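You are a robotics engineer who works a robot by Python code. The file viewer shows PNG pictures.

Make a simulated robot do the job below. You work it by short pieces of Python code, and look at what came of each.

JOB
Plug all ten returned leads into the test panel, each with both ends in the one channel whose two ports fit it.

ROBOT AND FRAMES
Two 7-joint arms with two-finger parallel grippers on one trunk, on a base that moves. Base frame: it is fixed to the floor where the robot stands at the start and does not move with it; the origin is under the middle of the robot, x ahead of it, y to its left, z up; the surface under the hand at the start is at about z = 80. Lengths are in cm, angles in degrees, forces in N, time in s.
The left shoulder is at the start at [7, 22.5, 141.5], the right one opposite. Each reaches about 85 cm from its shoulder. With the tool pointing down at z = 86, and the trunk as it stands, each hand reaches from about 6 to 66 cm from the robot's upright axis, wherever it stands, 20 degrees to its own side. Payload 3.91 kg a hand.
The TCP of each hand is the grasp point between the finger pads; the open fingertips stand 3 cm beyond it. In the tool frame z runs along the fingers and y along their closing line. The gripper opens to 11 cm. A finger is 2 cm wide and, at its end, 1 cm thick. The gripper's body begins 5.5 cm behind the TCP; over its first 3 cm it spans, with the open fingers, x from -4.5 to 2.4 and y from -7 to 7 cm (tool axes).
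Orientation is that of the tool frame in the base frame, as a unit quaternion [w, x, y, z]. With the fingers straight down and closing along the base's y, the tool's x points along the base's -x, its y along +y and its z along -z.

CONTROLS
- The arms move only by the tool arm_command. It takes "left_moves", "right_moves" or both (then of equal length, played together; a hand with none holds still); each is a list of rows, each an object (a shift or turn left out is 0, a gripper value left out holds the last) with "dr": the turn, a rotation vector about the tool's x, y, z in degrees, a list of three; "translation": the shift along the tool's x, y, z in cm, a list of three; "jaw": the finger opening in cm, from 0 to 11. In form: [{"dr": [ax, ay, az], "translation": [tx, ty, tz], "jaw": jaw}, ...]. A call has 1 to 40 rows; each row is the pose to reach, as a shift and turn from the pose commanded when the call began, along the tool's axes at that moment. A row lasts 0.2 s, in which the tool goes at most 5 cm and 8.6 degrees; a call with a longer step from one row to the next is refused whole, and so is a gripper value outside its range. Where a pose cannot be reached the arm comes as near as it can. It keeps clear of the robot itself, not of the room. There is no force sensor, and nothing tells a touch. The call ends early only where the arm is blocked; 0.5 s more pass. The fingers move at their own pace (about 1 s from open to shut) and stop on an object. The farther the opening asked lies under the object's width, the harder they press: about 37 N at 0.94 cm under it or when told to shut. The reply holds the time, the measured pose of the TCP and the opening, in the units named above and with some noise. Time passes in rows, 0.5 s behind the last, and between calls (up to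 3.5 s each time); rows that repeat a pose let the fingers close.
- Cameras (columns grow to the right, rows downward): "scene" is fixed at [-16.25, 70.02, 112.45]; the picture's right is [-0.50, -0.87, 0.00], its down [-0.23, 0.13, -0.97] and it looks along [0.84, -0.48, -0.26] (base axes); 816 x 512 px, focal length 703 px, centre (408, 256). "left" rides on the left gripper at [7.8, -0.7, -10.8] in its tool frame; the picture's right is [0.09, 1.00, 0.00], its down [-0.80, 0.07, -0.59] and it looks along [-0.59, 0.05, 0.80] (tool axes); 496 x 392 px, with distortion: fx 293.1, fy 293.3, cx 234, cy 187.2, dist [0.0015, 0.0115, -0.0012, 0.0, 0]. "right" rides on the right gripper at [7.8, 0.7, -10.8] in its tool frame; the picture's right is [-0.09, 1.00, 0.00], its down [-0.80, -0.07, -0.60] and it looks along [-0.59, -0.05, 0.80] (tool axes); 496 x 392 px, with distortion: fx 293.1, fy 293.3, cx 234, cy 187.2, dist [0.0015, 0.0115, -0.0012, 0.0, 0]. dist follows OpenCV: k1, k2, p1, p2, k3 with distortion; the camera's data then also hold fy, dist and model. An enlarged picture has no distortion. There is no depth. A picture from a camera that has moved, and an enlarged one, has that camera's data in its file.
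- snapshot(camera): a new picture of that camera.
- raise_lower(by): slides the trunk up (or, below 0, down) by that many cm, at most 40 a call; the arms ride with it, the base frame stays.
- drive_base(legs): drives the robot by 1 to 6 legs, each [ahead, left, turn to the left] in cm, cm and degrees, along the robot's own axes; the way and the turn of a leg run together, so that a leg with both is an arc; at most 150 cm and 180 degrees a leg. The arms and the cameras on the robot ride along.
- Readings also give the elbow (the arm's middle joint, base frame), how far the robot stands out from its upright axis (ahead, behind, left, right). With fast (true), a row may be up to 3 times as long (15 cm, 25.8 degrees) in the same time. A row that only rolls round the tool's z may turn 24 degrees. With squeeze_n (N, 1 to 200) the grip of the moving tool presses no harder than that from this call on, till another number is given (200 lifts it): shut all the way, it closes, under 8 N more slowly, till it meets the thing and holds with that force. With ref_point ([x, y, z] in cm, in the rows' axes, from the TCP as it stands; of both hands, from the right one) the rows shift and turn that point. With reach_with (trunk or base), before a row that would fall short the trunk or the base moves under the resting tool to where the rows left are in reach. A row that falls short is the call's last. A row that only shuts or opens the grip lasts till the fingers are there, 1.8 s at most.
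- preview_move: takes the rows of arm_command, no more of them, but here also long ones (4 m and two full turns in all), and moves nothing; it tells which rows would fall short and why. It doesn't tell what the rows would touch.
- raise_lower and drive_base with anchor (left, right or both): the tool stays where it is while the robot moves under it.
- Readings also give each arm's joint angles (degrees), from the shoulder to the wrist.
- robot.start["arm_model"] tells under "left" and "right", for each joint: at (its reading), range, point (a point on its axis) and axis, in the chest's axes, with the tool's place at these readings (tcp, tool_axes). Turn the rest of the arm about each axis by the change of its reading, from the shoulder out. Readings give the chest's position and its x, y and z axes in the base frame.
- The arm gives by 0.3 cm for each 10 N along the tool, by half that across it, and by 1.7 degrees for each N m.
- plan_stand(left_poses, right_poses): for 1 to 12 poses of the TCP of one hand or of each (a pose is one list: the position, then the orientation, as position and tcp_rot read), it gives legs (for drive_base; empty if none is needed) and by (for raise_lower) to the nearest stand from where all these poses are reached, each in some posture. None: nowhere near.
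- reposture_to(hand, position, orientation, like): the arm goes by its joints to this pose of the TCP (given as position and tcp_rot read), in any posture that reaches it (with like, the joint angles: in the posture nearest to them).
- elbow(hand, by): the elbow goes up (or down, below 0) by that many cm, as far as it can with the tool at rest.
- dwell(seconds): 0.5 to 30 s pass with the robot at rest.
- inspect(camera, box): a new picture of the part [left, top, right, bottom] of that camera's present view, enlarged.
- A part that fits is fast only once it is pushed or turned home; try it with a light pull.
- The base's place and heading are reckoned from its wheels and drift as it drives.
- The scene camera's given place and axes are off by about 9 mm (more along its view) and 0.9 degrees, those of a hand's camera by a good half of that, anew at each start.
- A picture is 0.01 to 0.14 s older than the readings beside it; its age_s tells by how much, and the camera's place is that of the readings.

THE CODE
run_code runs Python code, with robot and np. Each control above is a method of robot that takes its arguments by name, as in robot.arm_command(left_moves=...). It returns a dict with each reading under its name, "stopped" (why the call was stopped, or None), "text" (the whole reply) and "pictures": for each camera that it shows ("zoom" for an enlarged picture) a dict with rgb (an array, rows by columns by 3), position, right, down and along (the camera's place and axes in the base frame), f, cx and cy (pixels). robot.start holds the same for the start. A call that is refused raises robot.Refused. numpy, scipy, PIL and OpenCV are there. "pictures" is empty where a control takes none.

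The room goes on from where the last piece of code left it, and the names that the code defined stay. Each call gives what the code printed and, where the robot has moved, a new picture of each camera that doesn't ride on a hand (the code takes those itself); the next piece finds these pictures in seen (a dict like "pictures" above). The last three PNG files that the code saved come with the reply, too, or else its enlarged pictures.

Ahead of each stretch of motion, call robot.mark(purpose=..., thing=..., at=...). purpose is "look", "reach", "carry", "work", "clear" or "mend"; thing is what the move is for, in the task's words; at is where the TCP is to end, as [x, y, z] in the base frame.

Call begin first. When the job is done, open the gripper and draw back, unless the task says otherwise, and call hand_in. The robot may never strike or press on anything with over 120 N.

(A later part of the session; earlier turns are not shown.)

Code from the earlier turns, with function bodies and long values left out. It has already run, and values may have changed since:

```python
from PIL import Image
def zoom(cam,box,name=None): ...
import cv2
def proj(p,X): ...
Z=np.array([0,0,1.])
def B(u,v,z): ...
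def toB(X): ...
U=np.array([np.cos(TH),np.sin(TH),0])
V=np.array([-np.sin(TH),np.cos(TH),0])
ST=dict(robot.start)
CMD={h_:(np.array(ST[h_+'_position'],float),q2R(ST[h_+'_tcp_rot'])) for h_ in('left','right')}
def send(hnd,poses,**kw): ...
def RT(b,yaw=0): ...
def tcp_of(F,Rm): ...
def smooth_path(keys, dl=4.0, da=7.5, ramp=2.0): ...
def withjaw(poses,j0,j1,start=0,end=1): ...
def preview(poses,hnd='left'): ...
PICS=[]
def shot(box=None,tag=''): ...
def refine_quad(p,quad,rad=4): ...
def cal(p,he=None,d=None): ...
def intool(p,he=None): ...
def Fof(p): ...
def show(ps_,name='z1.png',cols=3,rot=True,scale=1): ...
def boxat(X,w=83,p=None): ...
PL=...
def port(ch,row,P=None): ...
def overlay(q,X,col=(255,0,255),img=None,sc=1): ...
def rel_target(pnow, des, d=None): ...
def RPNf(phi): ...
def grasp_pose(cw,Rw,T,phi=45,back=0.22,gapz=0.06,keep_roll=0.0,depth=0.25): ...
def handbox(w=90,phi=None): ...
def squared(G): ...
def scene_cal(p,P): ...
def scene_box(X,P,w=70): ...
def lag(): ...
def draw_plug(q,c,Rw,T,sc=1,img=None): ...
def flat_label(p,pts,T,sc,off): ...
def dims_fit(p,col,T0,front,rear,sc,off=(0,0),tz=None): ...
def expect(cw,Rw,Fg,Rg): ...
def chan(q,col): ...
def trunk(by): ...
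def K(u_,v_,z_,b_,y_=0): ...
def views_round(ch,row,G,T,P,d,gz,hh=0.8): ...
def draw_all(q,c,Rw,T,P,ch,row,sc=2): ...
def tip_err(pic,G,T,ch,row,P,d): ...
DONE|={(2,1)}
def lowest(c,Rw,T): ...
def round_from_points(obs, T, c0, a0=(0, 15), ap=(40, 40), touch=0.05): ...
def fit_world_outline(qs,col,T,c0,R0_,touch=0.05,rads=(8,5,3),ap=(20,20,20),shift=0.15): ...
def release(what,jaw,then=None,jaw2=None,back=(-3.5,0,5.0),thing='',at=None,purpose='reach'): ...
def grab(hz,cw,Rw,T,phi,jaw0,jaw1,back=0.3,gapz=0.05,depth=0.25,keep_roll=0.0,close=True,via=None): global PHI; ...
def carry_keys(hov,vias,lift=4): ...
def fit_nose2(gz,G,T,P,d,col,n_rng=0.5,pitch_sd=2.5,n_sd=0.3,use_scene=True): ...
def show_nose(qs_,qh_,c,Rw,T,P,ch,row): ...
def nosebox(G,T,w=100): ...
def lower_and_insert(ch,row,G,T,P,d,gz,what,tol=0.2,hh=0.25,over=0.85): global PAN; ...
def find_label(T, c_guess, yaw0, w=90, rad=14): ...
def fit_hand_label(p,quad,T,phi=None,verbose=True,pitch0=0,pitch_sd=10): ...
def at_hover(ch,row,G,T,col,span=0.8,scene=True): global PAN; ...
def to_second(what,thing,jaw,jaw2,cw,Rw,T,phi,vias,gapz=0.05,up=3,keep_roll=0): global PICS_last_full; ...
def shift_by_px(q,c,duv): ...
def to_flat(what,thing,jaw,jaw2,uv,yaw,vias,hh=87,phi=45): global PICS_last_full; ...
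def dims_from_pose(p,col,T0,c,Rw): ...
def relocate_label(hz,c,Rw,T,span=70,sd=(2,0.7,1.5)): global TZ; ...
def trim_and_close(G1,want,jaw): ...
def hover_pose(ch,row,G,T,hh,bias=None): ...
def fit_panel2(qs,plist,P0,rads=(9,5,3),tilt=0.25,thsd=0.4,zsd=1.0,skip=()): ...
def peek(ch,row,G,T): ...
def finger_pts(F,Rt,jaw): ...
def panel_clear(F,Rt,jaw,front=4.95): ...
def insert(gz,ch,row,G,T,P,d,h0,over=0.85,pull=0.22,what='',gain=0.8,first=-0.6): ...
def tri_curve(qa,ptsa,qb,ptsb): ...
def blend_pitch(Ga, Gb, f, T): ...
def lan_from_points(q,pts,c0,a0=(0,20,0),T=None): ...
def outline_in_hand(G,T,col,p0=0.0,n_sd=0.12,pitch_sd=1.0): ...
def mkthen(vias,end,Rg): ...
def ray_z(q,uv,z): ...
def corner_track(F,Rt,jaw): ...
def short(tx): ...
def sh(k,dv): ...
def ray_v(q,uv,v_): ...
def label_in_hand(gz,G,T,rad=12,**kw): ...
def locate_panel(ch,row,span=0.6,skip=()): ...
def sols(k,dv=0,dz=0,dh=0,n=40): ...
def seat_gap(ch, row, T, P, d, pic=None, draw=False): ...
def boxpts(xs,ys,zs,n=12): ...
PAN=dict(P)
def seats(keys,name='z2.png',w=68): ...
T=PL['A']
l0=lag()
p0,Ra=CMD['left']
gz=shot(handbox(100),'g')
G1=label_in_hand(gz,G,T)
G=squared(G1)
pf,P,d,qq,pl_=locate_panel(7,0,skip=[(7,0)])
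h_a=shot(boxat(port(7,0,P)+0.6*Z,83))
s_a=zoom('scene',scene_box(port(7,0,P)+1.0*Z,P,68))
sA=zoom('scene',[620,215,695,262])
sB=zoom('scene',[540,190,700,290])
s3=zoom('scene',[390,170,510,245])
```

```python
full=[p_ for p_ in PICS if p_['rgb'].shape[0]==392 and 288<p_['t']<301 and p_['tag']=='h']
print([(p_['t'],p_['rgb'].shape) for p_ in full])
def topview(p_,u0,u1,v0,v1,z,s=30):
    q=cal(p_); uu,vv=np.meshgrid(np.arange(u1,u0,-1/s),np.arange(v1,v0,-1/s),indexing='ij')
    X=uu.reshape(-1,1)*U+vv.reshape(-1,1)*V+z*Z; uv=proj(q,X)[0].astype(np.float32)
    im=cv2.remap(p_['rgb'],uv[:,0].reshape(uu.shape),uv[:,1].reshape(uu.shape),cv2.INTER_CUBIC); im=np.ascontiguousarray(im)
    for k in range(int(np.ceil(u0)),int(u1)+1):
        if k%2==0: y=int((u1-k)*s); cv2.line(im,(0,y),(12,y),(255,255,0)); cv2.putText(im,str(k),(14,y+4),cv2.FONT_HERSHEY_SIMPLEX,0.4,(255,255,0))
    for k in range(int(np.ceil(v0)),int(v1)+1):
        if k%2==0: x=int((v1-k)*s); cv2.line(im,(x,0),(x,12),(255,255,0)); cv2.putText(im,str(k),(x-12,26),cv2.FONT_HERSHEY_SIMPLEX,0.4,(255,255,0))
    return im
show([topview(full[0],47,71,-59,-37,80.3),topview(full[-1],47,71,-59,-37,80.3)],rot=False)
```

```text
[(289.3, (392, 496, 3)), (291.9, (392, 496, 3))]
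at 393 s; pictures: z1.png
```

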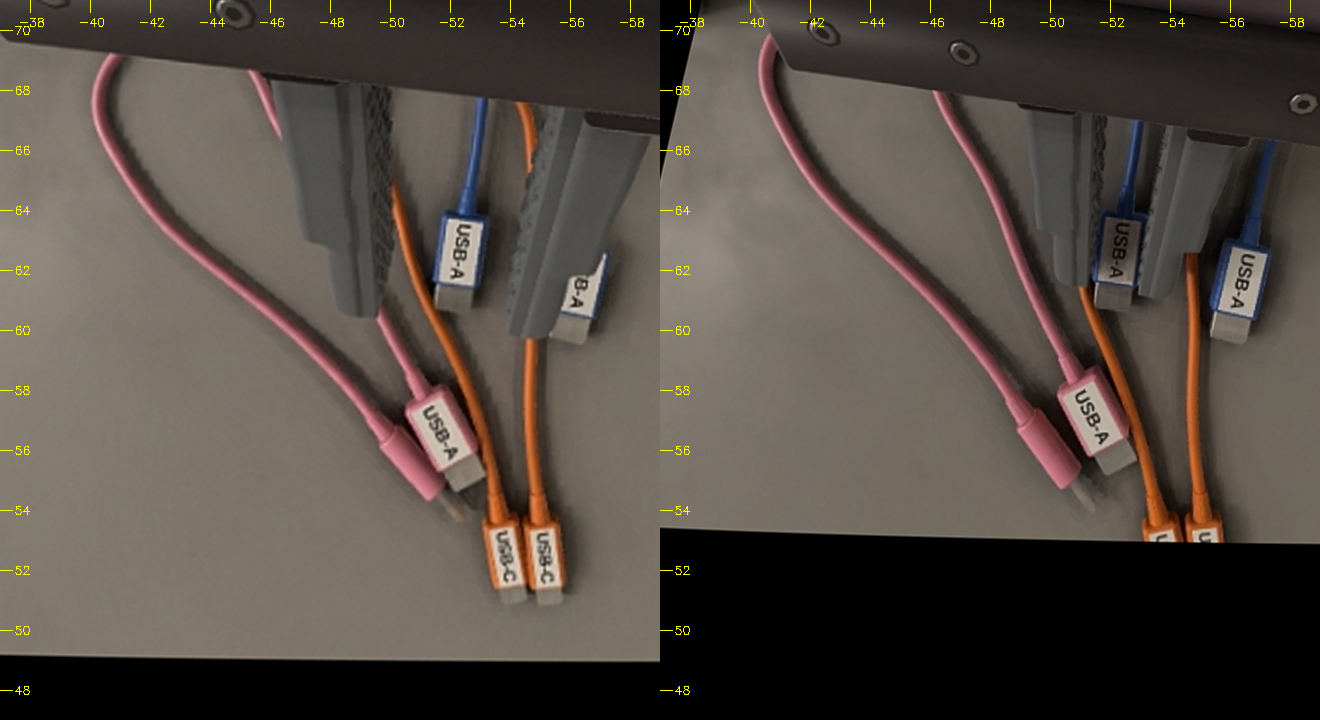

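```python
for nm,k in dict(pinkA=K(57,-51.4,80.6,-45,27),pinkA15=K(57,-51.4,80.6,-45,15),orange=K(52.5,-53.8,80.6,-45,8)).items():
  for dh,dz in ((0,0),(0,-6),(-20,0)):
    s=sols(k,dh=dh,dz=dz,n=40); print(nm,dh,dz,len(s))
    if len(s):
        s=s[np.argsort(s[:,2])]; print(np.round(s[np.unique(np.linspace(0,len(s)-1,5).astype(int))]).astype(int))
print(toB(ST['chest position']))
```

```text
pinkA 0 0 21
[[  61   55 -140   68   14   42 -138   67  -33  130    7]
 [  19   55  -57   60  -52   31  171   63  -26  123    1]
 [  11   48  -35   54  -67   20  158   61  -25  120   14]
 [  18   -5   55   59   55 -106  -11   42  -39  112    9]
 [  56   20  146   45   83   -6  -80   58  -45  124    1]]
pinkA 0 -6 25
[[  75   65 -143   83    1   40 -145   68  -30  129    4]
 [  45   71  -97   81  -28   37 -164   67  -25  126    8]
 [   5   59  -32   74  -64   22  171   63  -22  118    1]
 [  16  -15   63   82   13 -114   26   37  -39  106    1]
 [  71   19  145   66   84    1  -90   59  -48  124    0]]
pinkA -20 0 26
[[  42   67 -144   68   45   36 -123   66  -43  130    3]
 [  38   70 -135   69   38   38 -128   66  -41  130   12]
 [ -16   73  -52   73   -8   43 -162   66  -34  130   10]
 [ -22   36   26   53  -83    1  141   56  -29  118    1]
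 [ 169  106  120   73   -3   43 -158   67  -34  130    1]]
pinkA15 0 0 15
[[  64   49 -146   62   13   49 -142   66  -36  130    1]
 [  55   54 -121   62  -17   49 -165   66  -33  129    7]
 [  38   53  -86   54  -50   41  169   64  -31  125    3]
 [  30   48  -65   47  -66   32  154   63  -31  122   18]
 [  19   -7   69   62  -18 -107   42   41  -39  112    8]]
pinkA15 0 -6 21
[[  78   58 -147   78   -4   47 -152   68  -34  129    0]
 [  75   60 -140   77  -11   47 -157   68  -33  129    7]
 [  64   63 -120   76  -27   45 -169   68  -30  127    3]
 [  30   61  -65   68  -62   32  167   66  -27  121    5]
 [  70   19  147   59   83   11  -92   59  -48  124    0]]
pinkA15 -20 0 29
[[  47   66 -146   65   38   44 -132   66  -44  130    1]
 [  11   74  -82   69  -10   48 -168   67  -37  130    4]
 [ -13   66  -38   63  -44   42  167   65  -34  127    5]
 [  10    0   75   66   32 -112   -4   41  -42  111    3]
 [ 168  114  141   64  -43   42  168   65  -34  127    2]]
orange 0 0 27
[[  65   45 -140   65   -1   47 -152   65  -38  130    7]
 [  56   49 -119   64  -25   45 -170   65  -36  128    2]
 [  27   39  -47   43  -78   13  145   60  -33  119    6]
 [  15   -8   43   61   39 -107   -1   40  -38  112    8]
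 [  57   12  140   38   84    0  -81   55  -47  123    0]]
orange 0 -6 20
[[  77   53 -143   80  -10   44 -156   67  -36  129    4]
 [  69   57 -126   78  -26   42 -167   67  -34  127    5]
 [  24   51  -48   66  -75   17  159   63  -29  117    9]
 [  18   46  -33   63  -83    8  154   61  -28  114    1]
 [  73   12  147   64   80   12  -95   56  -51  125    0]]
orange -20 0 26
[[  56   64 -147   72   23   43 -143   65  -46  131    0]
 [  54   66 -140   73   16   43 -148   66  -45  131    7]
 [  30   71 -101   73  -12   44 -168   66  -41  130    4]
 [  -1   66  -50   69  -43   38  169   65  -36  127    3]
 [  17   -8   90   72  -23 -111   37   37  -45  112    4]]
[ 15.77 -31.16 140.38]
at 393 s; pictures: none, as the robot has not moved
```

```python
T=PL['A']
Ga=(np.array([0,0,3.])+RPNf(45)@np.array([-0.1,0,-0.42]),RPNf(45))
h91=hover_pose(9,1,Ga,T,0.5,bias=np.zeros(3)); h90=hover_pose(9,0,Ga,T,0.8,bias=np.zeros(3))
p0,Ra=CMD['left']
for wn,vias in dict(a=[(65,-20,90.5,0.35),(61,-37,88,0.8)],b=[(65,-20,90.5,0.2),(61,-37,88,0.55)],c=[(64,-18,90.5,0.6),(61,-36,88,0.95)]).items():
    then=mkthen(vias,(61,-49,84.8),RT(-45,27))
    path=smooth_path([(p0-0.15*Z,Ra),(p0+B(-3.5,0,5),Ra)]+then)
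    a=[K(59.8,-49.3,80.6,-45,27),K(57.3,-50.7,80.6,-45,27)]
    b=[K(57,-50,88,-45,18),K(56,-44,103,-40,-5),K(58,-31,100,-20,-10),K(68,-26,90,25,-3),K(76,-27,86,45,0),h91]
    print(wn,len(path),short(preview(path+a)),short(preview(path+a+b)))
```

```text
a 17 row 12 joint 3, 7 at its end  row 12 joint 3, 7 at its end 
b 16 row 9 joint 3, 7 at its end  row 9 joint 3, 7 at its end 
c 19 row 14 joint 3, 7 at its end  row 14 joint 3, 7 at its end
at 393 s; pictures: scene
```

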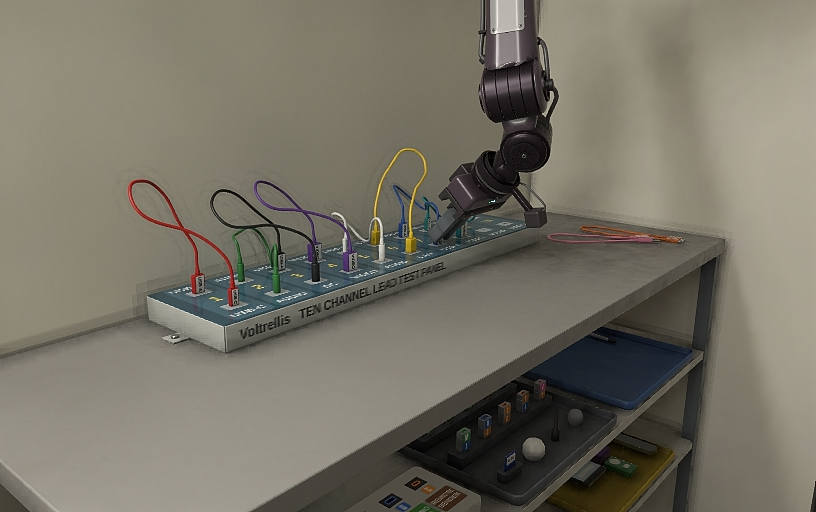

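```python
a=[K(59.8,-49.3,80.6,-45,27),K(57.3,-50.7,80.6,-45,27)]
for wn,keys in dict(
   a=[K(65,-20,90,10,0),K(61,-37,87,-35,0),K(61,-46,85,-45,10)],
   b=[K(63,-18,89,-10,0),K(60,-30,86,-45,0),K(60,-44,85,-45,10)],
   c=[K(66,-22,90,30,-10),K(62,-40,87,-10,-10),K(61,-47,85,-40,5)],
   d=[K(64,-17,89,0,-10),K(58,-32,86,-40,-15),K(59,-46,85,-45,0)],
   e=[K(64,-17,89,0,10),K(58,-20,86,-40,20),K(59,-36,85,-45,25)],
   f=[K(66,-15,89,0,0),K(60,-15,86,-45,10),K(59,-36,84,-45,20)],
   g=[K(66,-25,89,35,-15),K(64,-44,87,15,-25),K(61,-48,85,-25,-10)]).items():
    path=smooth_path([(p0-0.15*Z,Ra),(p0+B(-3.5,0,5),Ra)]+keys+[K(61,-49,84.8,-45,27)])
    tx=preview(path+a); print(wn,len(path),short(tx),'' if 'every' in tx else tx[tx.find('short by'):][:170])
```

```text
a 19 ok 
b 22 ok 
c 19 ok 
d 23 ok 
e 23 row 15 joint 3, 7 at its end  short by 0.6 cm and 1.0 degrees; another posture of the arm reaches the last pose; with reach_with the robot looks for a place from which the rows are in reach)
f 25 ok 
g 23 ok
at 393 s; pictures: scene
```

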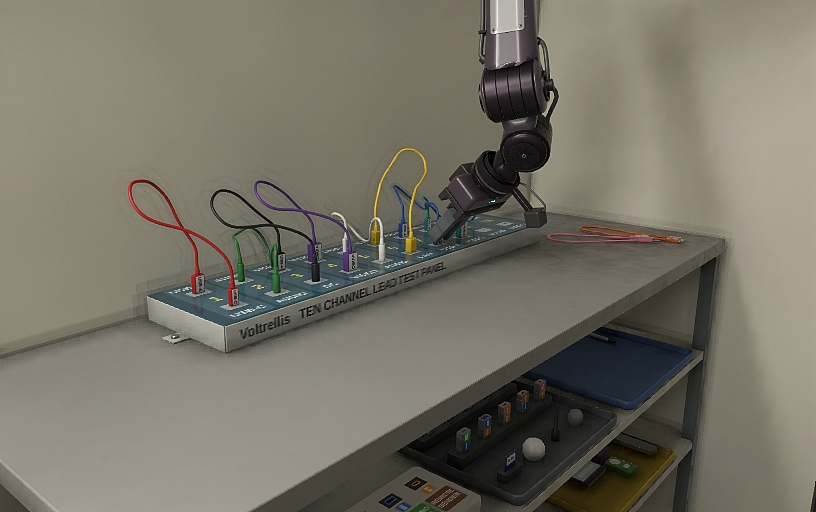

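```python
keys=[K(65,-20,90,10,0),K(61,-37,87,-35,0),K(61,-46,85,-45,10),K(61,-49,84.8,-45,27)]
path=smooth_path([(p0-0.15*Z,Ra),(p0+B(-3.5,0,5),Ra)]+keys)
oks=[]
for cn,b in dict(a=[K(57,-50,86,-45,15),K(56,-44,103,-40,-10),K(58,-31,100,-20,-15),K(68,-26,90,25,-3),K(76,-27,86,45,0),h91],
                 b=[K(57,-50,86,-45,10),K(57,-46,100,-42,-12),K(57,-33,98,-30,-15),K(66,-26,90,15,-8),K(76,-27,86,45,0),h91]).items():
    oks.append(short(preview(path+a+b))); print(cn,oks[-1])
if 'ok' in oks:
    r=release('blue USB-A lead, second plug',2.8,keys,3.2,thing='pink lead, USB-A plug',at=a[1][0])
    pf=shot(None,'h'); PICS_last_full=pf
    show([pf['rgb'][::-1,::-1]],rot=False,scale=1.8)
    Image.fromarray(topview(pf,47,68,-59,-40,80.2,40)).save('z2.png')
```

```text
a ok
b ok
t 394.2 stopped None | err [-0.46 -0.77 -0.16] [-0.29  0.12  0.2 ] gap 2.83 q [12.5, 81.7, -120.3, 93.8, 42.8, -51.4, 144.1]
t 398.5 stopped None | err [-0.25 -1.07 -0.03] [-0.26  0.51  0.38] gap 3.16 q [18.4, 64.2, -56.5, 67.4, -52.8, 35.3, 173.8]
at 398 s; pictures: scene, z1.png, z2.png
```

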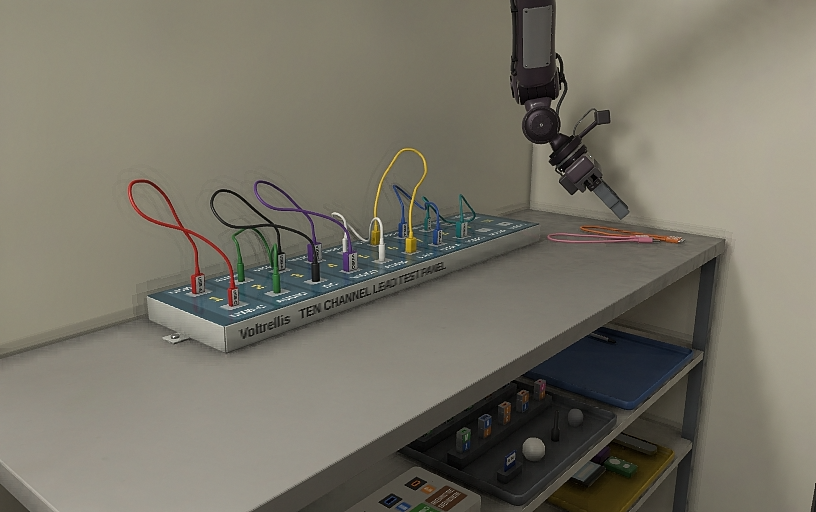

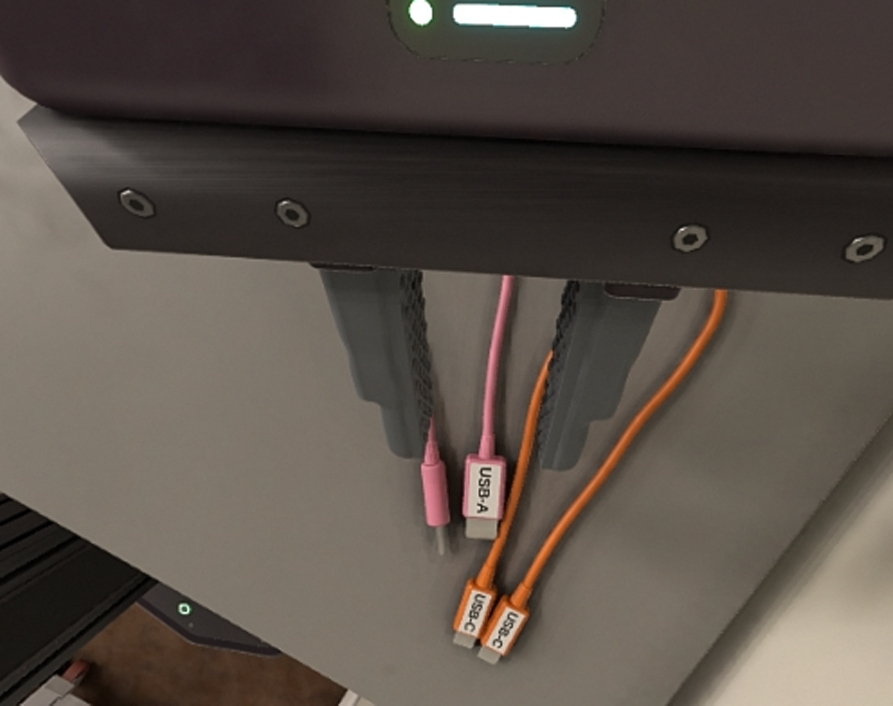

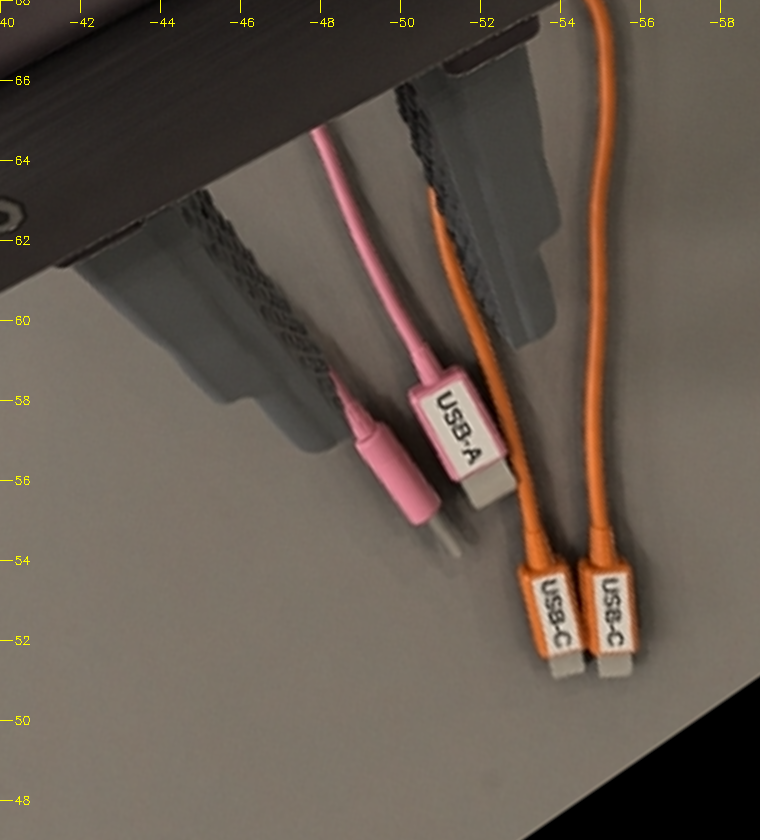

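```python
hz,cw,Rw=find_label(T,B(57.4,-51.45,80.25),27)
TZ=round(cw[2]-T['H']/2,2); print(TZ)
Fg,Rg=grasp_pose(cw,Rw,T,45,back=0.35,gapz=0.12)
hz3=shot(boxat(cw-2.2*Rw[:,0],170),'h'); q=cal(hz3)
Fl=Fg-4.2*Rw[:,0]-0.3*Rw[:,1]
img=overlay(q,corner_track(Fg,Rg,2.3),(0,255,0),None,1)
img=overlay(q,corner_track(Fl,Rg,1.4),(255,255,0),img,1)
show([img[::-1,::-1],draw_plug(cal(hz),cw,Rw,T)[::-1,::-1]],rot=False,scale=1.6)
```

```text
label [ 57.49 -51.37  80.3 ] yaw 27.9 table z 79.897 res 1.3
79.9
at 398 s; pictures: z1.png
```

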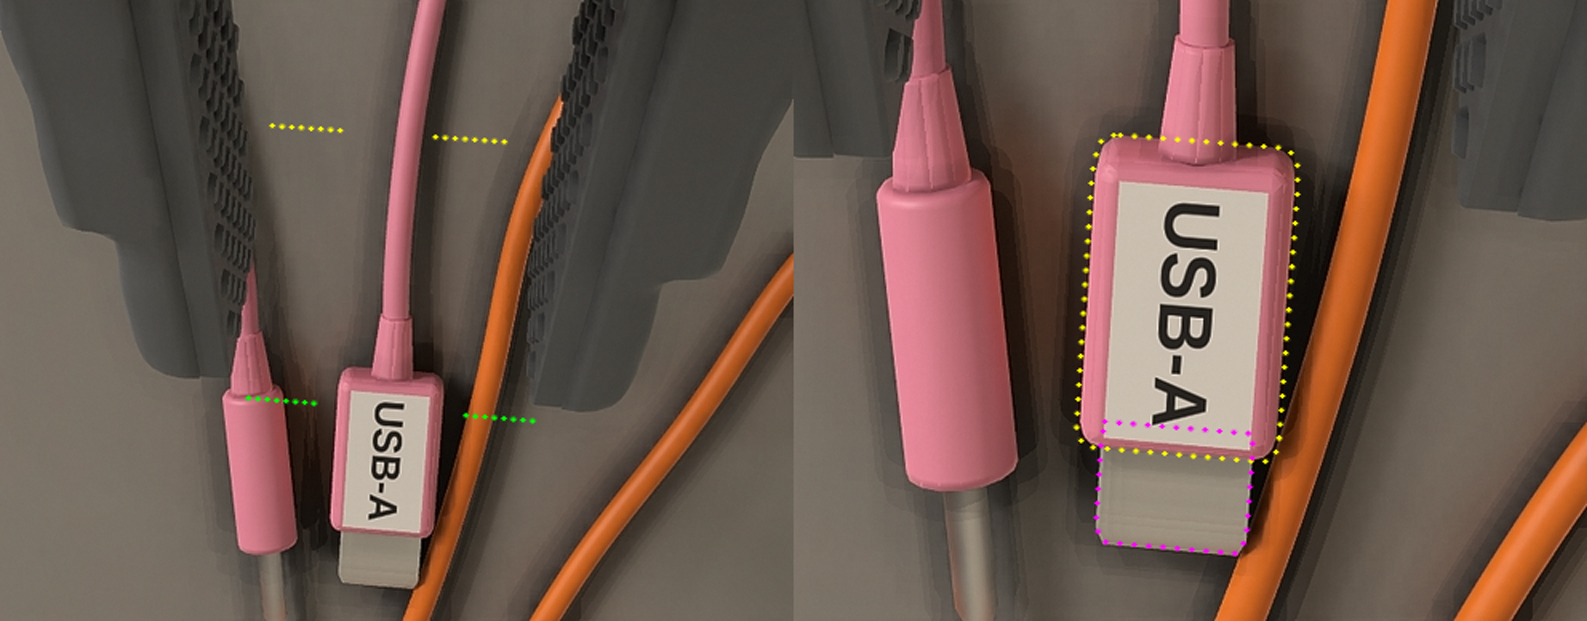

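```python
TZ=79.86
Fg,Rg=grasp_pose(cw,Rw,T,45,back=0.35,gapz=0.12)
Fl=Fg-4.2*Rw[:,0]-0.12*Rw[:,1]+0.05*Z
tg=rel_target(hz,(tcp_of(Fl,Rg),Rg))
path=withjaw(smooth_path([CMD['left'],tg],dl=1.6),3.2,1.4,0,0.45)
tx=short(preview(path+[rel_target(hz,(tcp_of(Fg,Rg),Rg))])); print(len(path),tx,[round(k[2],1) for k in path])
if tx=='ok':
    robot.mark(purpose='reach',thing='pink lead, USB-A plug',at=list(tcp_of(Fg,Rg)))
    l0=lag(); send('left',path); print(lag()-l0)
    pf=shot(None,'h'); PICS_last_full=pf
    hz,cw2,Rw2=find_label(T,cw,27.9); print(toB(cw2-cw),'F',toB(Fof(pf)),'want',toB(Fl))
    s_=zoom('scene',scene_box(Fl,PAN,80))
    show([pf['rgb'][::-1,::-1],draw_plug(cal(hz),cw2,Rw2,T)[::-1,::-1],s_['rgb'][62:450,160:656]],rot=False)
```

```text
5 ok [np.float64(2.4), np.float64(1.6), np.float64(1.4), np.float64(1.4), np.float64(1.4)]
t 400.0 stopped None | err [-0.35 -0.87 -0.09] [-0.45  0.59  0.05] gap 1.38 q [17.2, 54.7, -49.6, 52.7, -61.5, 31.9, 161.1]
[-0.12  0.08  0.  ]
  label [ 57.41 -51.52  80.31] yaw 27.9 table z 79.911 res 1.6
[-0.08 -0.15  0.01] F [ 60.85 -49.41  80.81] want [ 61.02 -49.36  80.74]
at 400 s; pictures: scene, z1.png
```

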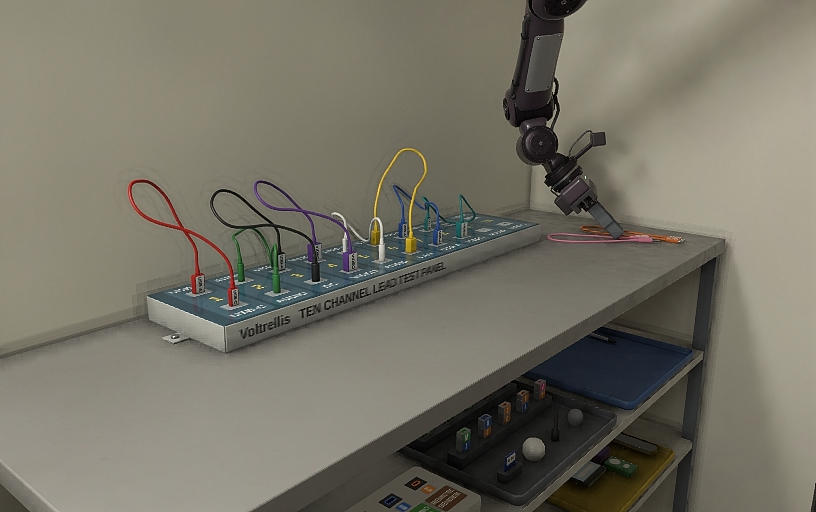

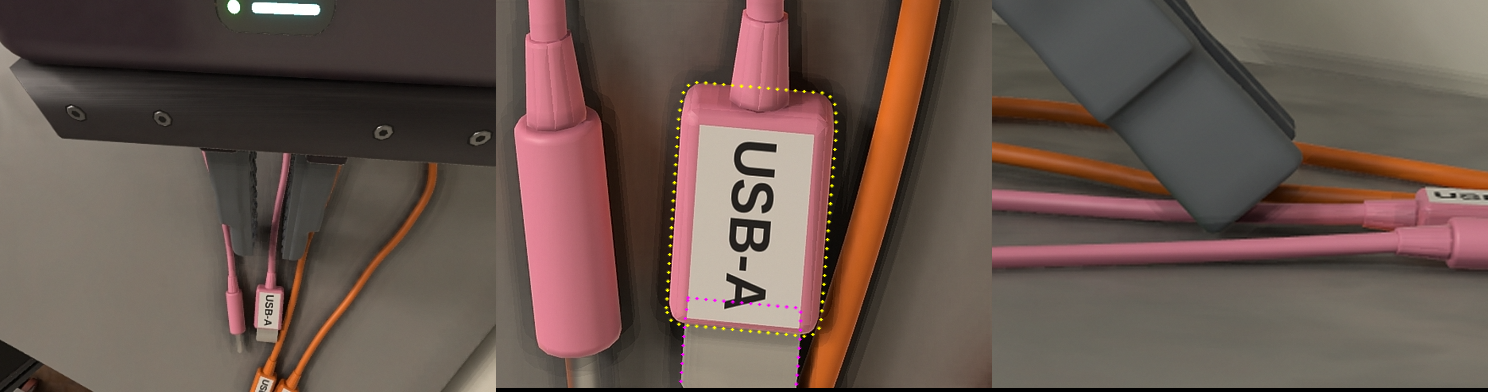

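```python
TZ=79.88; cw,Rw=cw2,Rw2
Fg,Rg=grasp_pose(cw,Rw,T,45,back=0.35,gapz=0.04); PHI=45
tg=rel_target(hz,(tcp_of(Fg,Rg),Rg)); t0=rel_target(hz,(tcp_of(Fg-4.0*Rw[:,0],Rg),Rg))
path=[(t0[0],t0[1],1.6)]+[(t0[0]+f_*(tg[0]-t0[0]),tg[1],2.3) for f_ in(0.05,0.2,0.42,0.66,0.88,1.0)]
tx=short(preview(path)); print(tx)
if tx=='ok':
    l0=lag(); send('left',path); print(lag()-l0)
    G0=expect(cw,Rw,Fg,Rg); G=squared((G0[0]*[1,0,1],G0[1]))
    gz=shot(handbox(110),'g'); G1=label_in_hand(gz,G,T)
    pf=shot(None,'h'); PICS_last_full=pf; s_=zoom('scene',scene_box(Fg,PAN,80))
    show([pf['rgb'][::-1,::-1],draw_plug(intool(gz),*G1,T)[::-1,::-1],s_['rgb'][62:450,160:656]],rot=False)
```

```text
ok
t 402.5 stopped None | err [-0.4  -0.86  0.07] [-0.11  0.36  0.31] gap 2.25 q [11.3, 53.2, -42.0, 61.0, -59.6, 24.2, 166.1]
[-0.04  0.1   0.27]
  plug centre - F (p,w,n): [0.084, 0.271, 0.564] roll,pitch,yaw [ 7.39  4.49 -0.77] res 1.17
at 403 s; pictures: scene, z1.png
```

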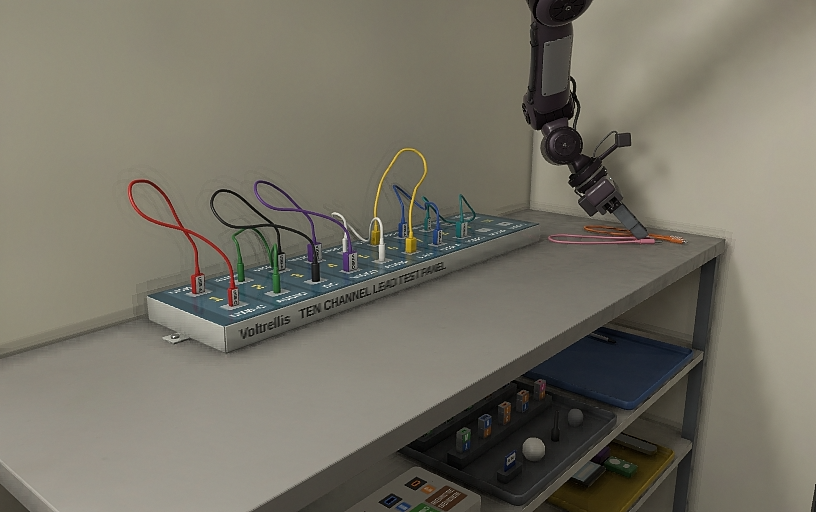

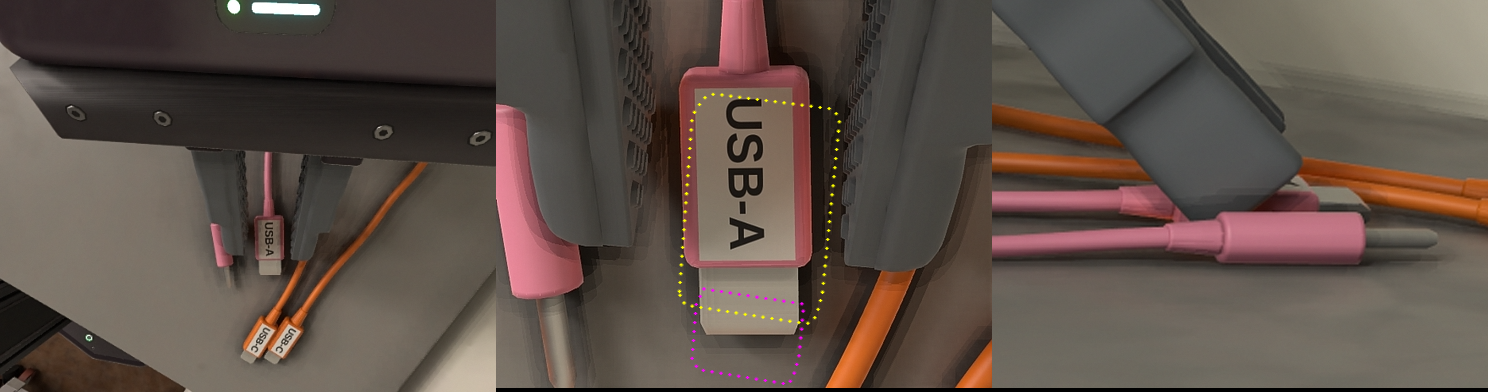

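```python
Hh,Ww=gz['rgb'].shape[:2]
qd=np.array([Ww-1,Hh-1])-np.array([[299,259],[203,261],[199,88],[297,89]],float)
qd=refine_quad(gz,qd,4); G1=fit_hand_label(gz,qd,T)
show([draw_plug(intool(gz),*G1,T)[::-1,::-1]],rot=False,scale=1.5)
```

```text
  plug centre - F (p,w,n): [-0.044, 0.002, -0.569] roll,pitch,yaw [ 0.98 -3.53  5.66] res 0.26
at 403 s; pictures: z1.png
```

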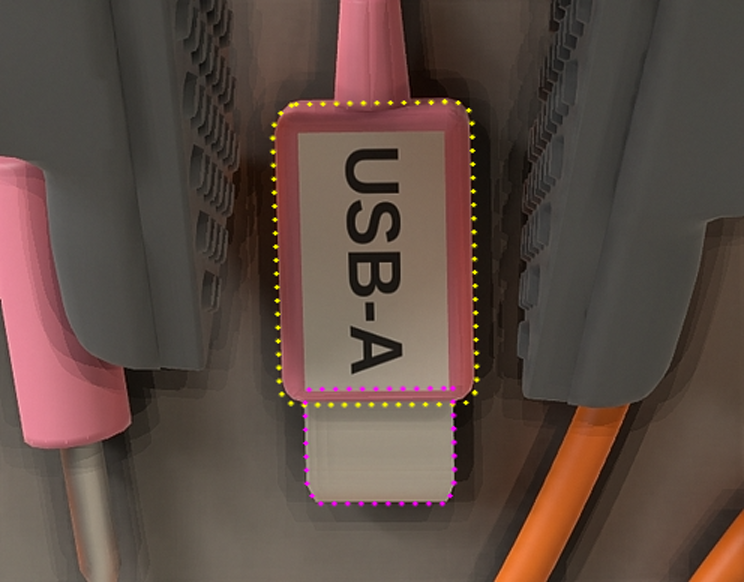

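```python
p0,Ra=CMD['left']
send('left',[(p0,Ra,0)])
G=squared(G1); G=(G[0],RPNf(45))
gz=shot(handbox(110),'g'); G1=label_in_hand(gz,G,T)
pf=shot(None,'h'); PICS_last_full=pf; s_=zoom('scene',[545,190,705,290])
show([pf['rgb'][::-1,::-1],draw_plug(intool(gz),*G1,T)[::-1,::-1]],rot=False,scale=1.5); Image.fromarray(s_['rgb']).save('z3.png')
Image.fromarray(topview(pf,45,66,-61,-42,80.2,36)).save('z2.png')
```

```text
t 403.5 stopped None | err [-0.41 -0.9   0.04] [-0.16  0.33  0.45] gap 1.45 q [11.6, 53.0, -42.2, 60.6, -59.7, 24.3, 165.9]
  plug centre - F (p,w,n): [0.029, -0.001, -0.505] roll,pitch,yaw [-1.15 -4.67 -0.45] res 0.09
at 404 s; pictures: scene, z1.png, z3.png, z2.png
```

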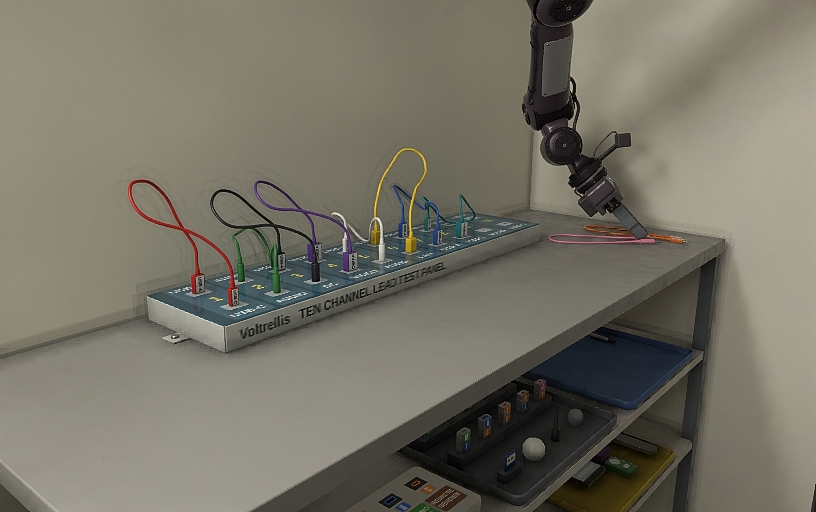

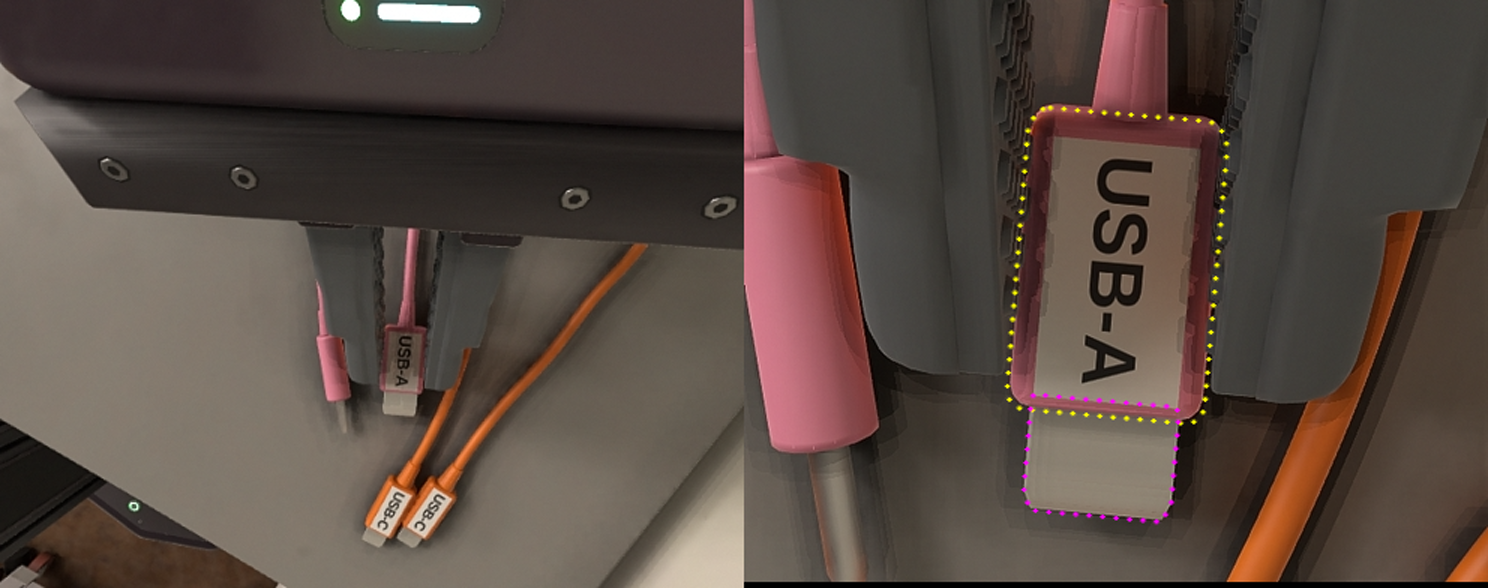

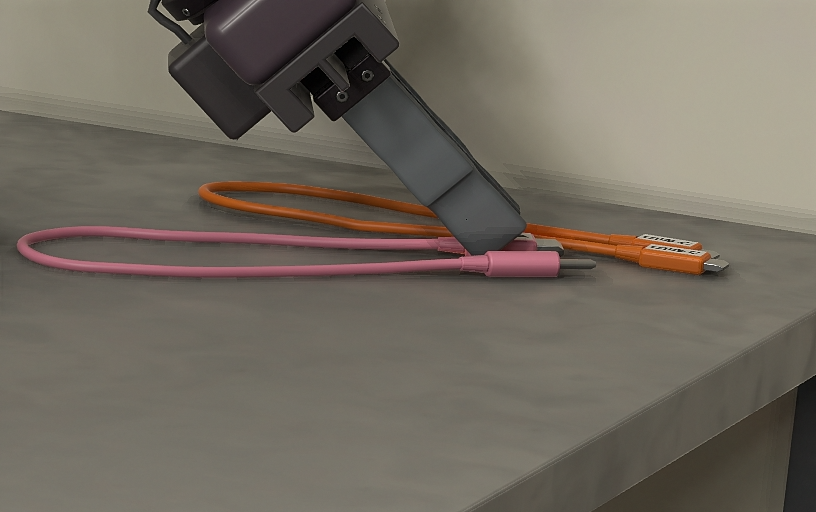

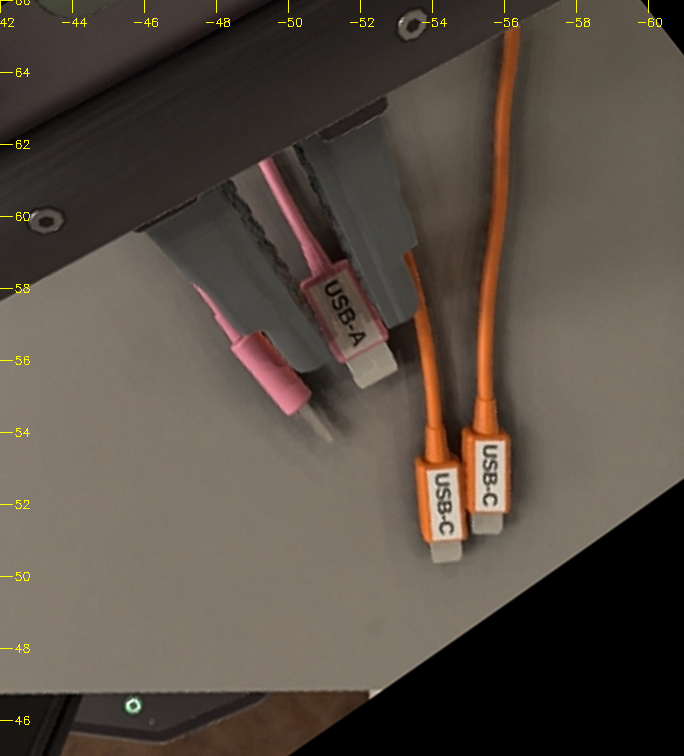

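```python
G=squared(G1)
s3=zoom('scene',[410,180,510,243]); 
hp=[p_ for p_ in PICS if p_['rgb'].shape[0]==392 and 387<p_['t']<388][-1]
Image.fromarray(s3['rgb']).save('z1.png'); show([hp['rgb'][::-1,::-1]],'z2.png',rot=False,scale=2)
```

```text
at 404 s; pictures: z1.png, z2.png
```

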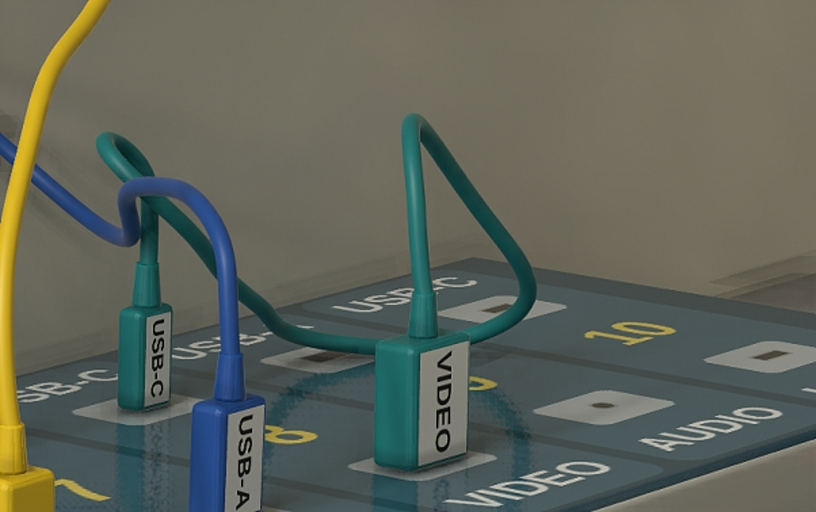

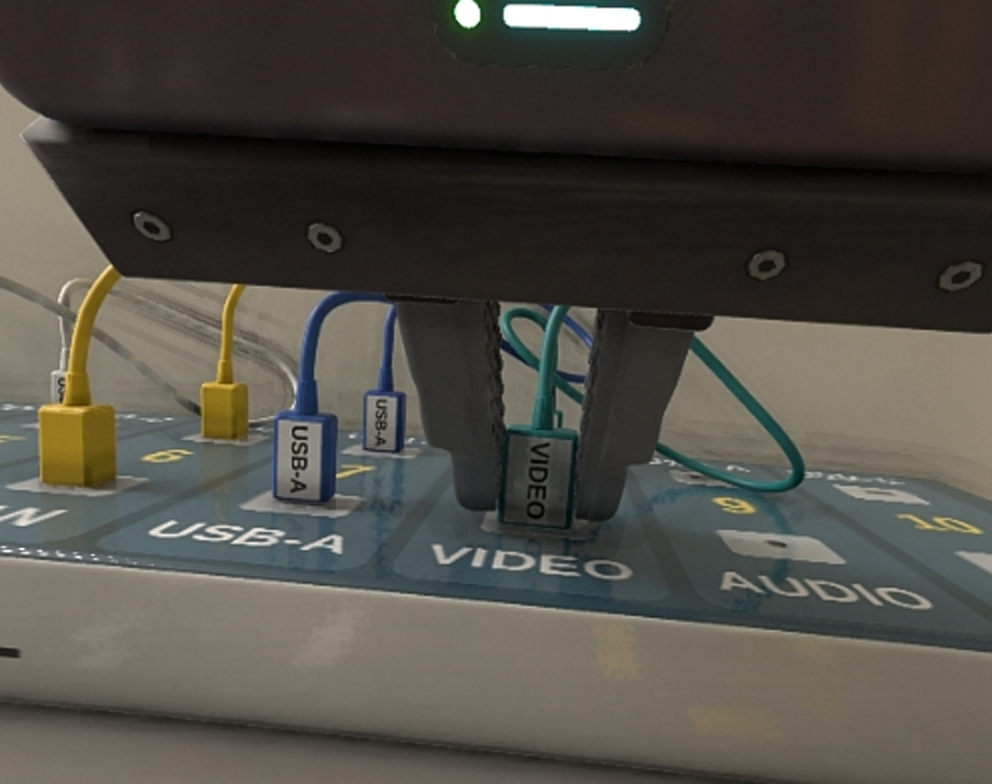

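```python
qa=cal(hp); qb=scene_cal(s3,PAN)
pa=np.array([495,391])-np.array([(695,342),(730,378),(765,414),(792,447),(800,470),(785,486),(750,487),(715,479),(680,463),(660,451)])/2
pb=[(415,120),(440,160),(480,212),(515,258),(529,288),(520,312),(490,330),(440,341),(370,345),(310,339),(280,328),(250,298),(200,243),(150,195)]
for r_ in tri_curve(qa,pa,qb,pb): print(r_)
```

```text
(array([ 77.94, -24.88,  88.54]), np.float64(0.01), 18)
(array([ 78.05, -26.08,  87.54]), np.float64(0.0), 29)
(array([ 91.54, -31.99,  84.99]), np.float64(0.0), 197)
(array([ 78.26, -28.29,  85.54]), np.float64(0.0), 58)
(array([ 89.51, -33.36,  82.54]), np.float64(0.0), 164)
(array([ 81.89, -29.7 ,  83.44]), np.float64(0.0), 110)
(array([ 82.64, -28.69,  83.26]), np.float64(0.16), 122)
(array([ 81.33, -26.95,  83.75]), np.float64(0.16), 122)
(array([ 80.14, -25.34,  84.33]), np.float64(0.02), 122)
(array([ 81.64, -24.88,  84.39]), np.float64(0.0), 141)
at 404 s; pictures: none, as the robot has not moved
```

```python
hov=hover_pose(9,1,G,T,0.9,bias=B(-0.85,-0.65,-0.1)); p0,Ra=CMD['left']
cands=dict(a=[K(56.5,-49,90,-45,12),K(55,-46,111,-45,-12),K(54,-36,106,-40,-25),K(57,-24,98,-20,-20),K(70,-26,94,20,-5),K(80.5,-27.2,90,42,0)],
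           b=[K(56.5,-49,90,-45,12),K(55,-43,106,-42,-10),K(55,-32,103,-35,-20),K(58,-22,97,-15,-15),K(70,-26,94,22,-4),K(80.5,-27.2,90,42,0)],
           c=[K(56.5,-49,88,-45,15),K(55,-40,101,-40,-5),K(56,-22,98,-20,-12),K(70,-26,94,22,-4),K(80.5,-27.2,90,42,0)])
for name,keys in cands.items():
    ks=[CMD['left'],(p0+3*Z,Ra)]+keys+[(hov[0]+1.5*Z,hov[1]),hov]
    path=smooth_path(ks,ramp=3); o=[len(path),short(preview(path))]
    for y2,v2 in ((10,-36),(25,-39),(35,-42)):
        c=[K(78,-27.4,90,45,0),K(69,-29,91,15,0),K(63,v2,85,-22,y2),K(63,v2,81,-22,y2),K(66,-31,87,5,y2/3),h90]
        o.append(short(preview(ks[1:]+c)))
    print(name,o)
```

```text
a [28, 'row 12 joint 3, 5 at its end ', 'row 4 joint 3, 5 at its end ', 'row 4 joint 3, 5 at its end ', 'row 4 joint 3, 5 at its end ']
b [26, 'ok', 'ok', 'row 12 joint 3, 7 at its end ', 'row 12 joint 3, 7 at its end ']
c [24, 'ok', 'ok', 'row 11 joint 3, 7 at its end ', 'row 11 joint 3, 7 at its end ']
at 404 s; pictures: scene
```

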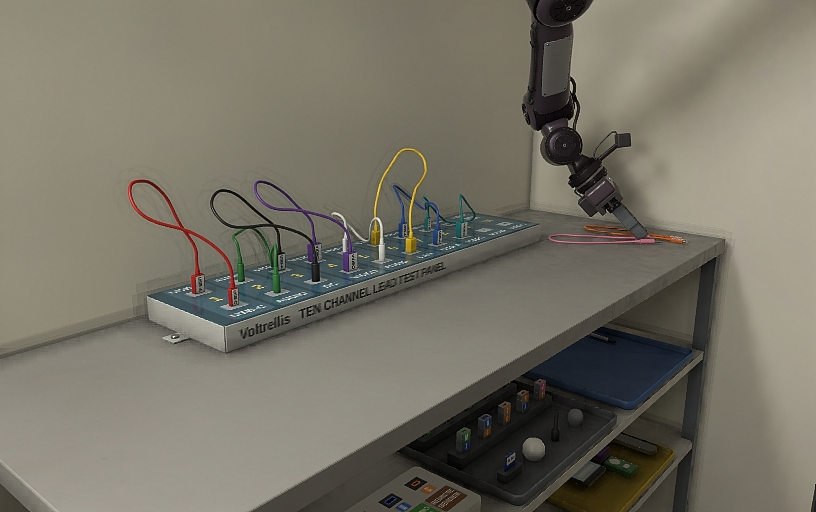

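```python
keys=[K(56.5,-49,90,-45,12),K(55,-43,106,-42,-10),K(55,-32,103,-35,-20),K(57.5,-20,97,-15,-15),K(69,-27.5,94,22,-4),K(81,-27.2,90,42,0)]
path=smooth_path([CMD['left'],(p0+3*Z,Ra)]+keys+[(hov[0]+1.5*Z,hov[1]),hov],dl=3.7,ramp=3); tx=short(preview(path)); print(len(path),tx)
if tx=='ok':
    robot.mark(purpose='carry',thing='pink lead, USB-A plug',at=list(hov[0]))
    r=send('left',path)
    if r['left_finger_gap']>1: gz,P,d,G1,G2=at_hover(9,1,G,T,'pink',0.8)
```

```text
28 ok
t 409.6 stopped None | err [-0.6  -0.66 -0.17] [-0.07  0.39  0.15] gap 1.45 q [9.1, 84.9, -90.7, 95.8, 19.4, -55.1, 142.7]
  camTCP err [-0.81 -0.22 -0.08] [-0.05  0.23  0.14]
  panel {'th': 20.47, 'u0': 75.06, 'v0': 24.17, 'z': 83.37} tilt [0.21 0.14] med 0.93 [(9, 1, 39), (9, 0, 24), (8, 1, 21), (8, 0, 16), (10, 1, 53), (7, 1, 13)]
  plug centre - F (p,w,n): [0.188, 0.002, -0.399] roll,pitch,yaw [-5.69 -3.82 -0.05] res 1.46
  tip - port (u,v,z): -0.085 0.357 0.826  turn about u,v,z [ 0.09 -0.48  5.78]
  nose fit (p,w,n,pitch,yaw) [-0.02  0.04 -0.12 -0.86  0.32] [39, 42, 17] centre-F [ 0.2  -0.01 -0.54]
  tip - port (u,v,z): 0.020 0.286 0.815  turn about u,v,z [-0.08  0.44  0.09]
at 411 s; pictures: scene, z1.png, z2.png
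```

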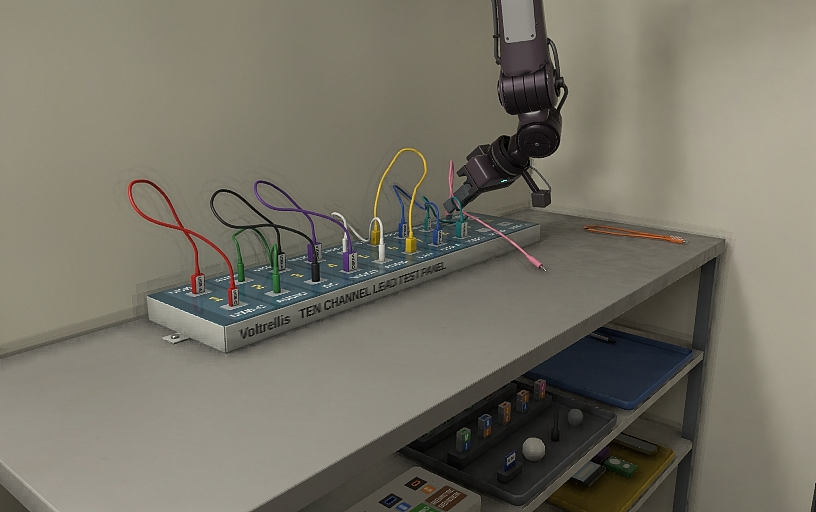

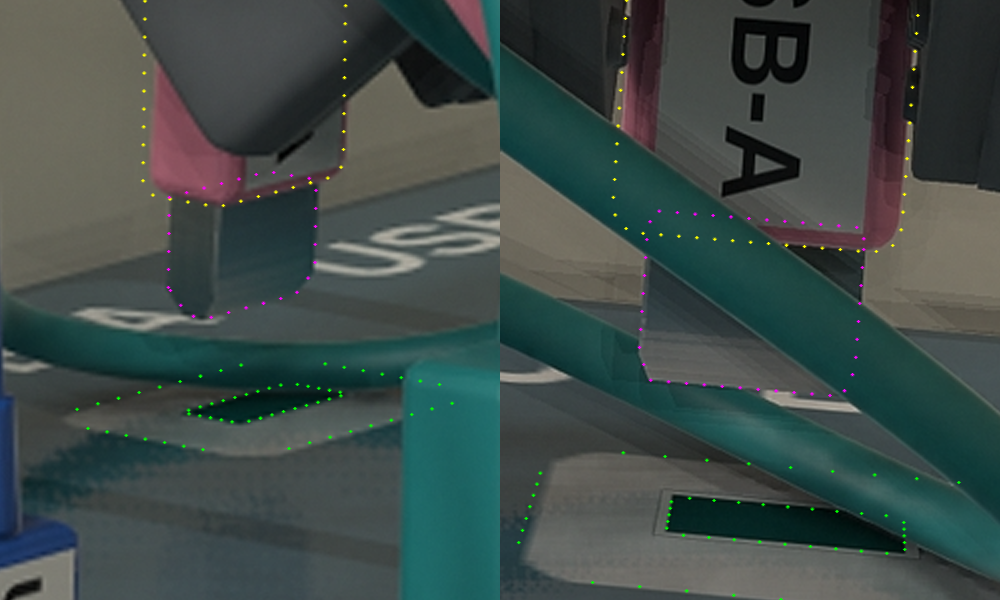

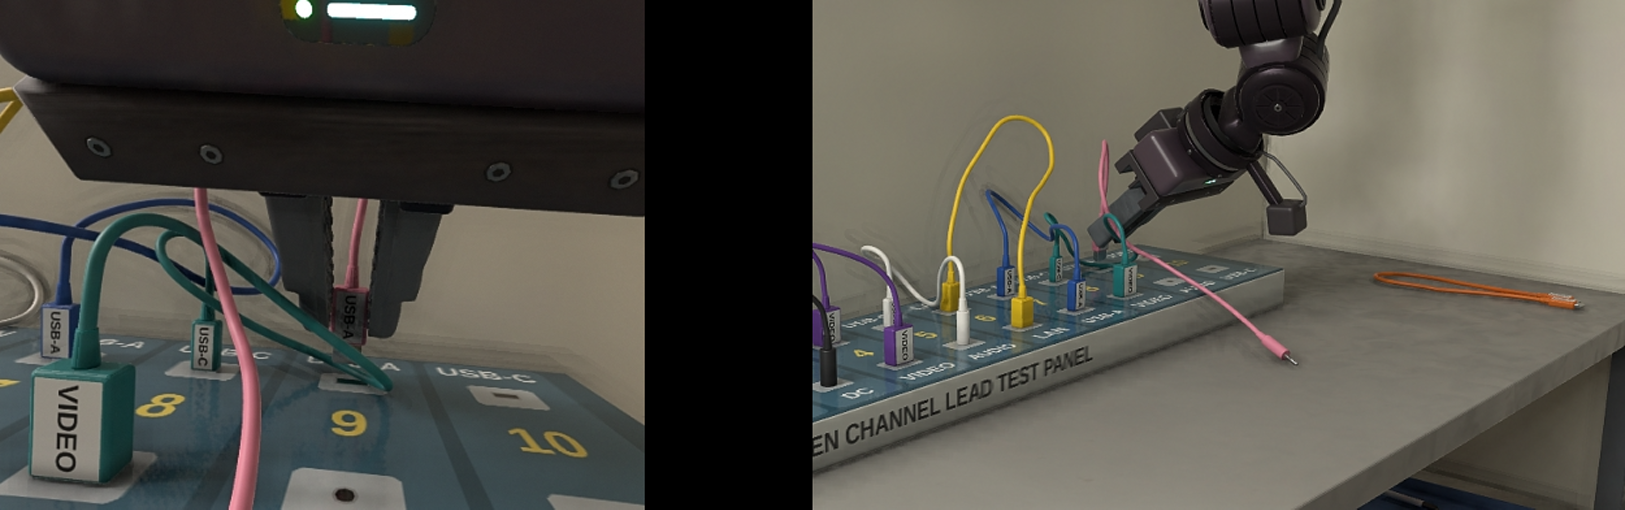

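```python
pf,P,d,qq,pl_=locate_panel(9,1,span=0.2); PAN=dict(P)
ha=shot(boxat(port(9,1,P)+0.8*Z,130),'h'); sa=zoom('scene',scene_box(port(9,1,P)+1.2*Z-1*U,P,75))
show([np.clip(ha['rgb'][::-1,::-1]*1.4,0,255).astype(np.uint8)],rot=False,scale=2); Image.fromarray(np.clip(sa['rgb']*1.3,0,255).astype(np.uint8)).save('z2.png')
```

```text
camTCP err [-0.82 -0.25 -0.07] [-0.08  0.28  0.13]
  panel {'th': 20.51, 'u0': 75.04, 'v0': 24.11, 'z': 83.38} tilt [0.2  0.16] med 0.64 [(9, 1, 40), (9, 0, 26), (8, 1, 23), (8, 0, 17), (10, 1, 53), (7, 1, 13)]
at 416 s; pictures: z1.png, z2.png
```

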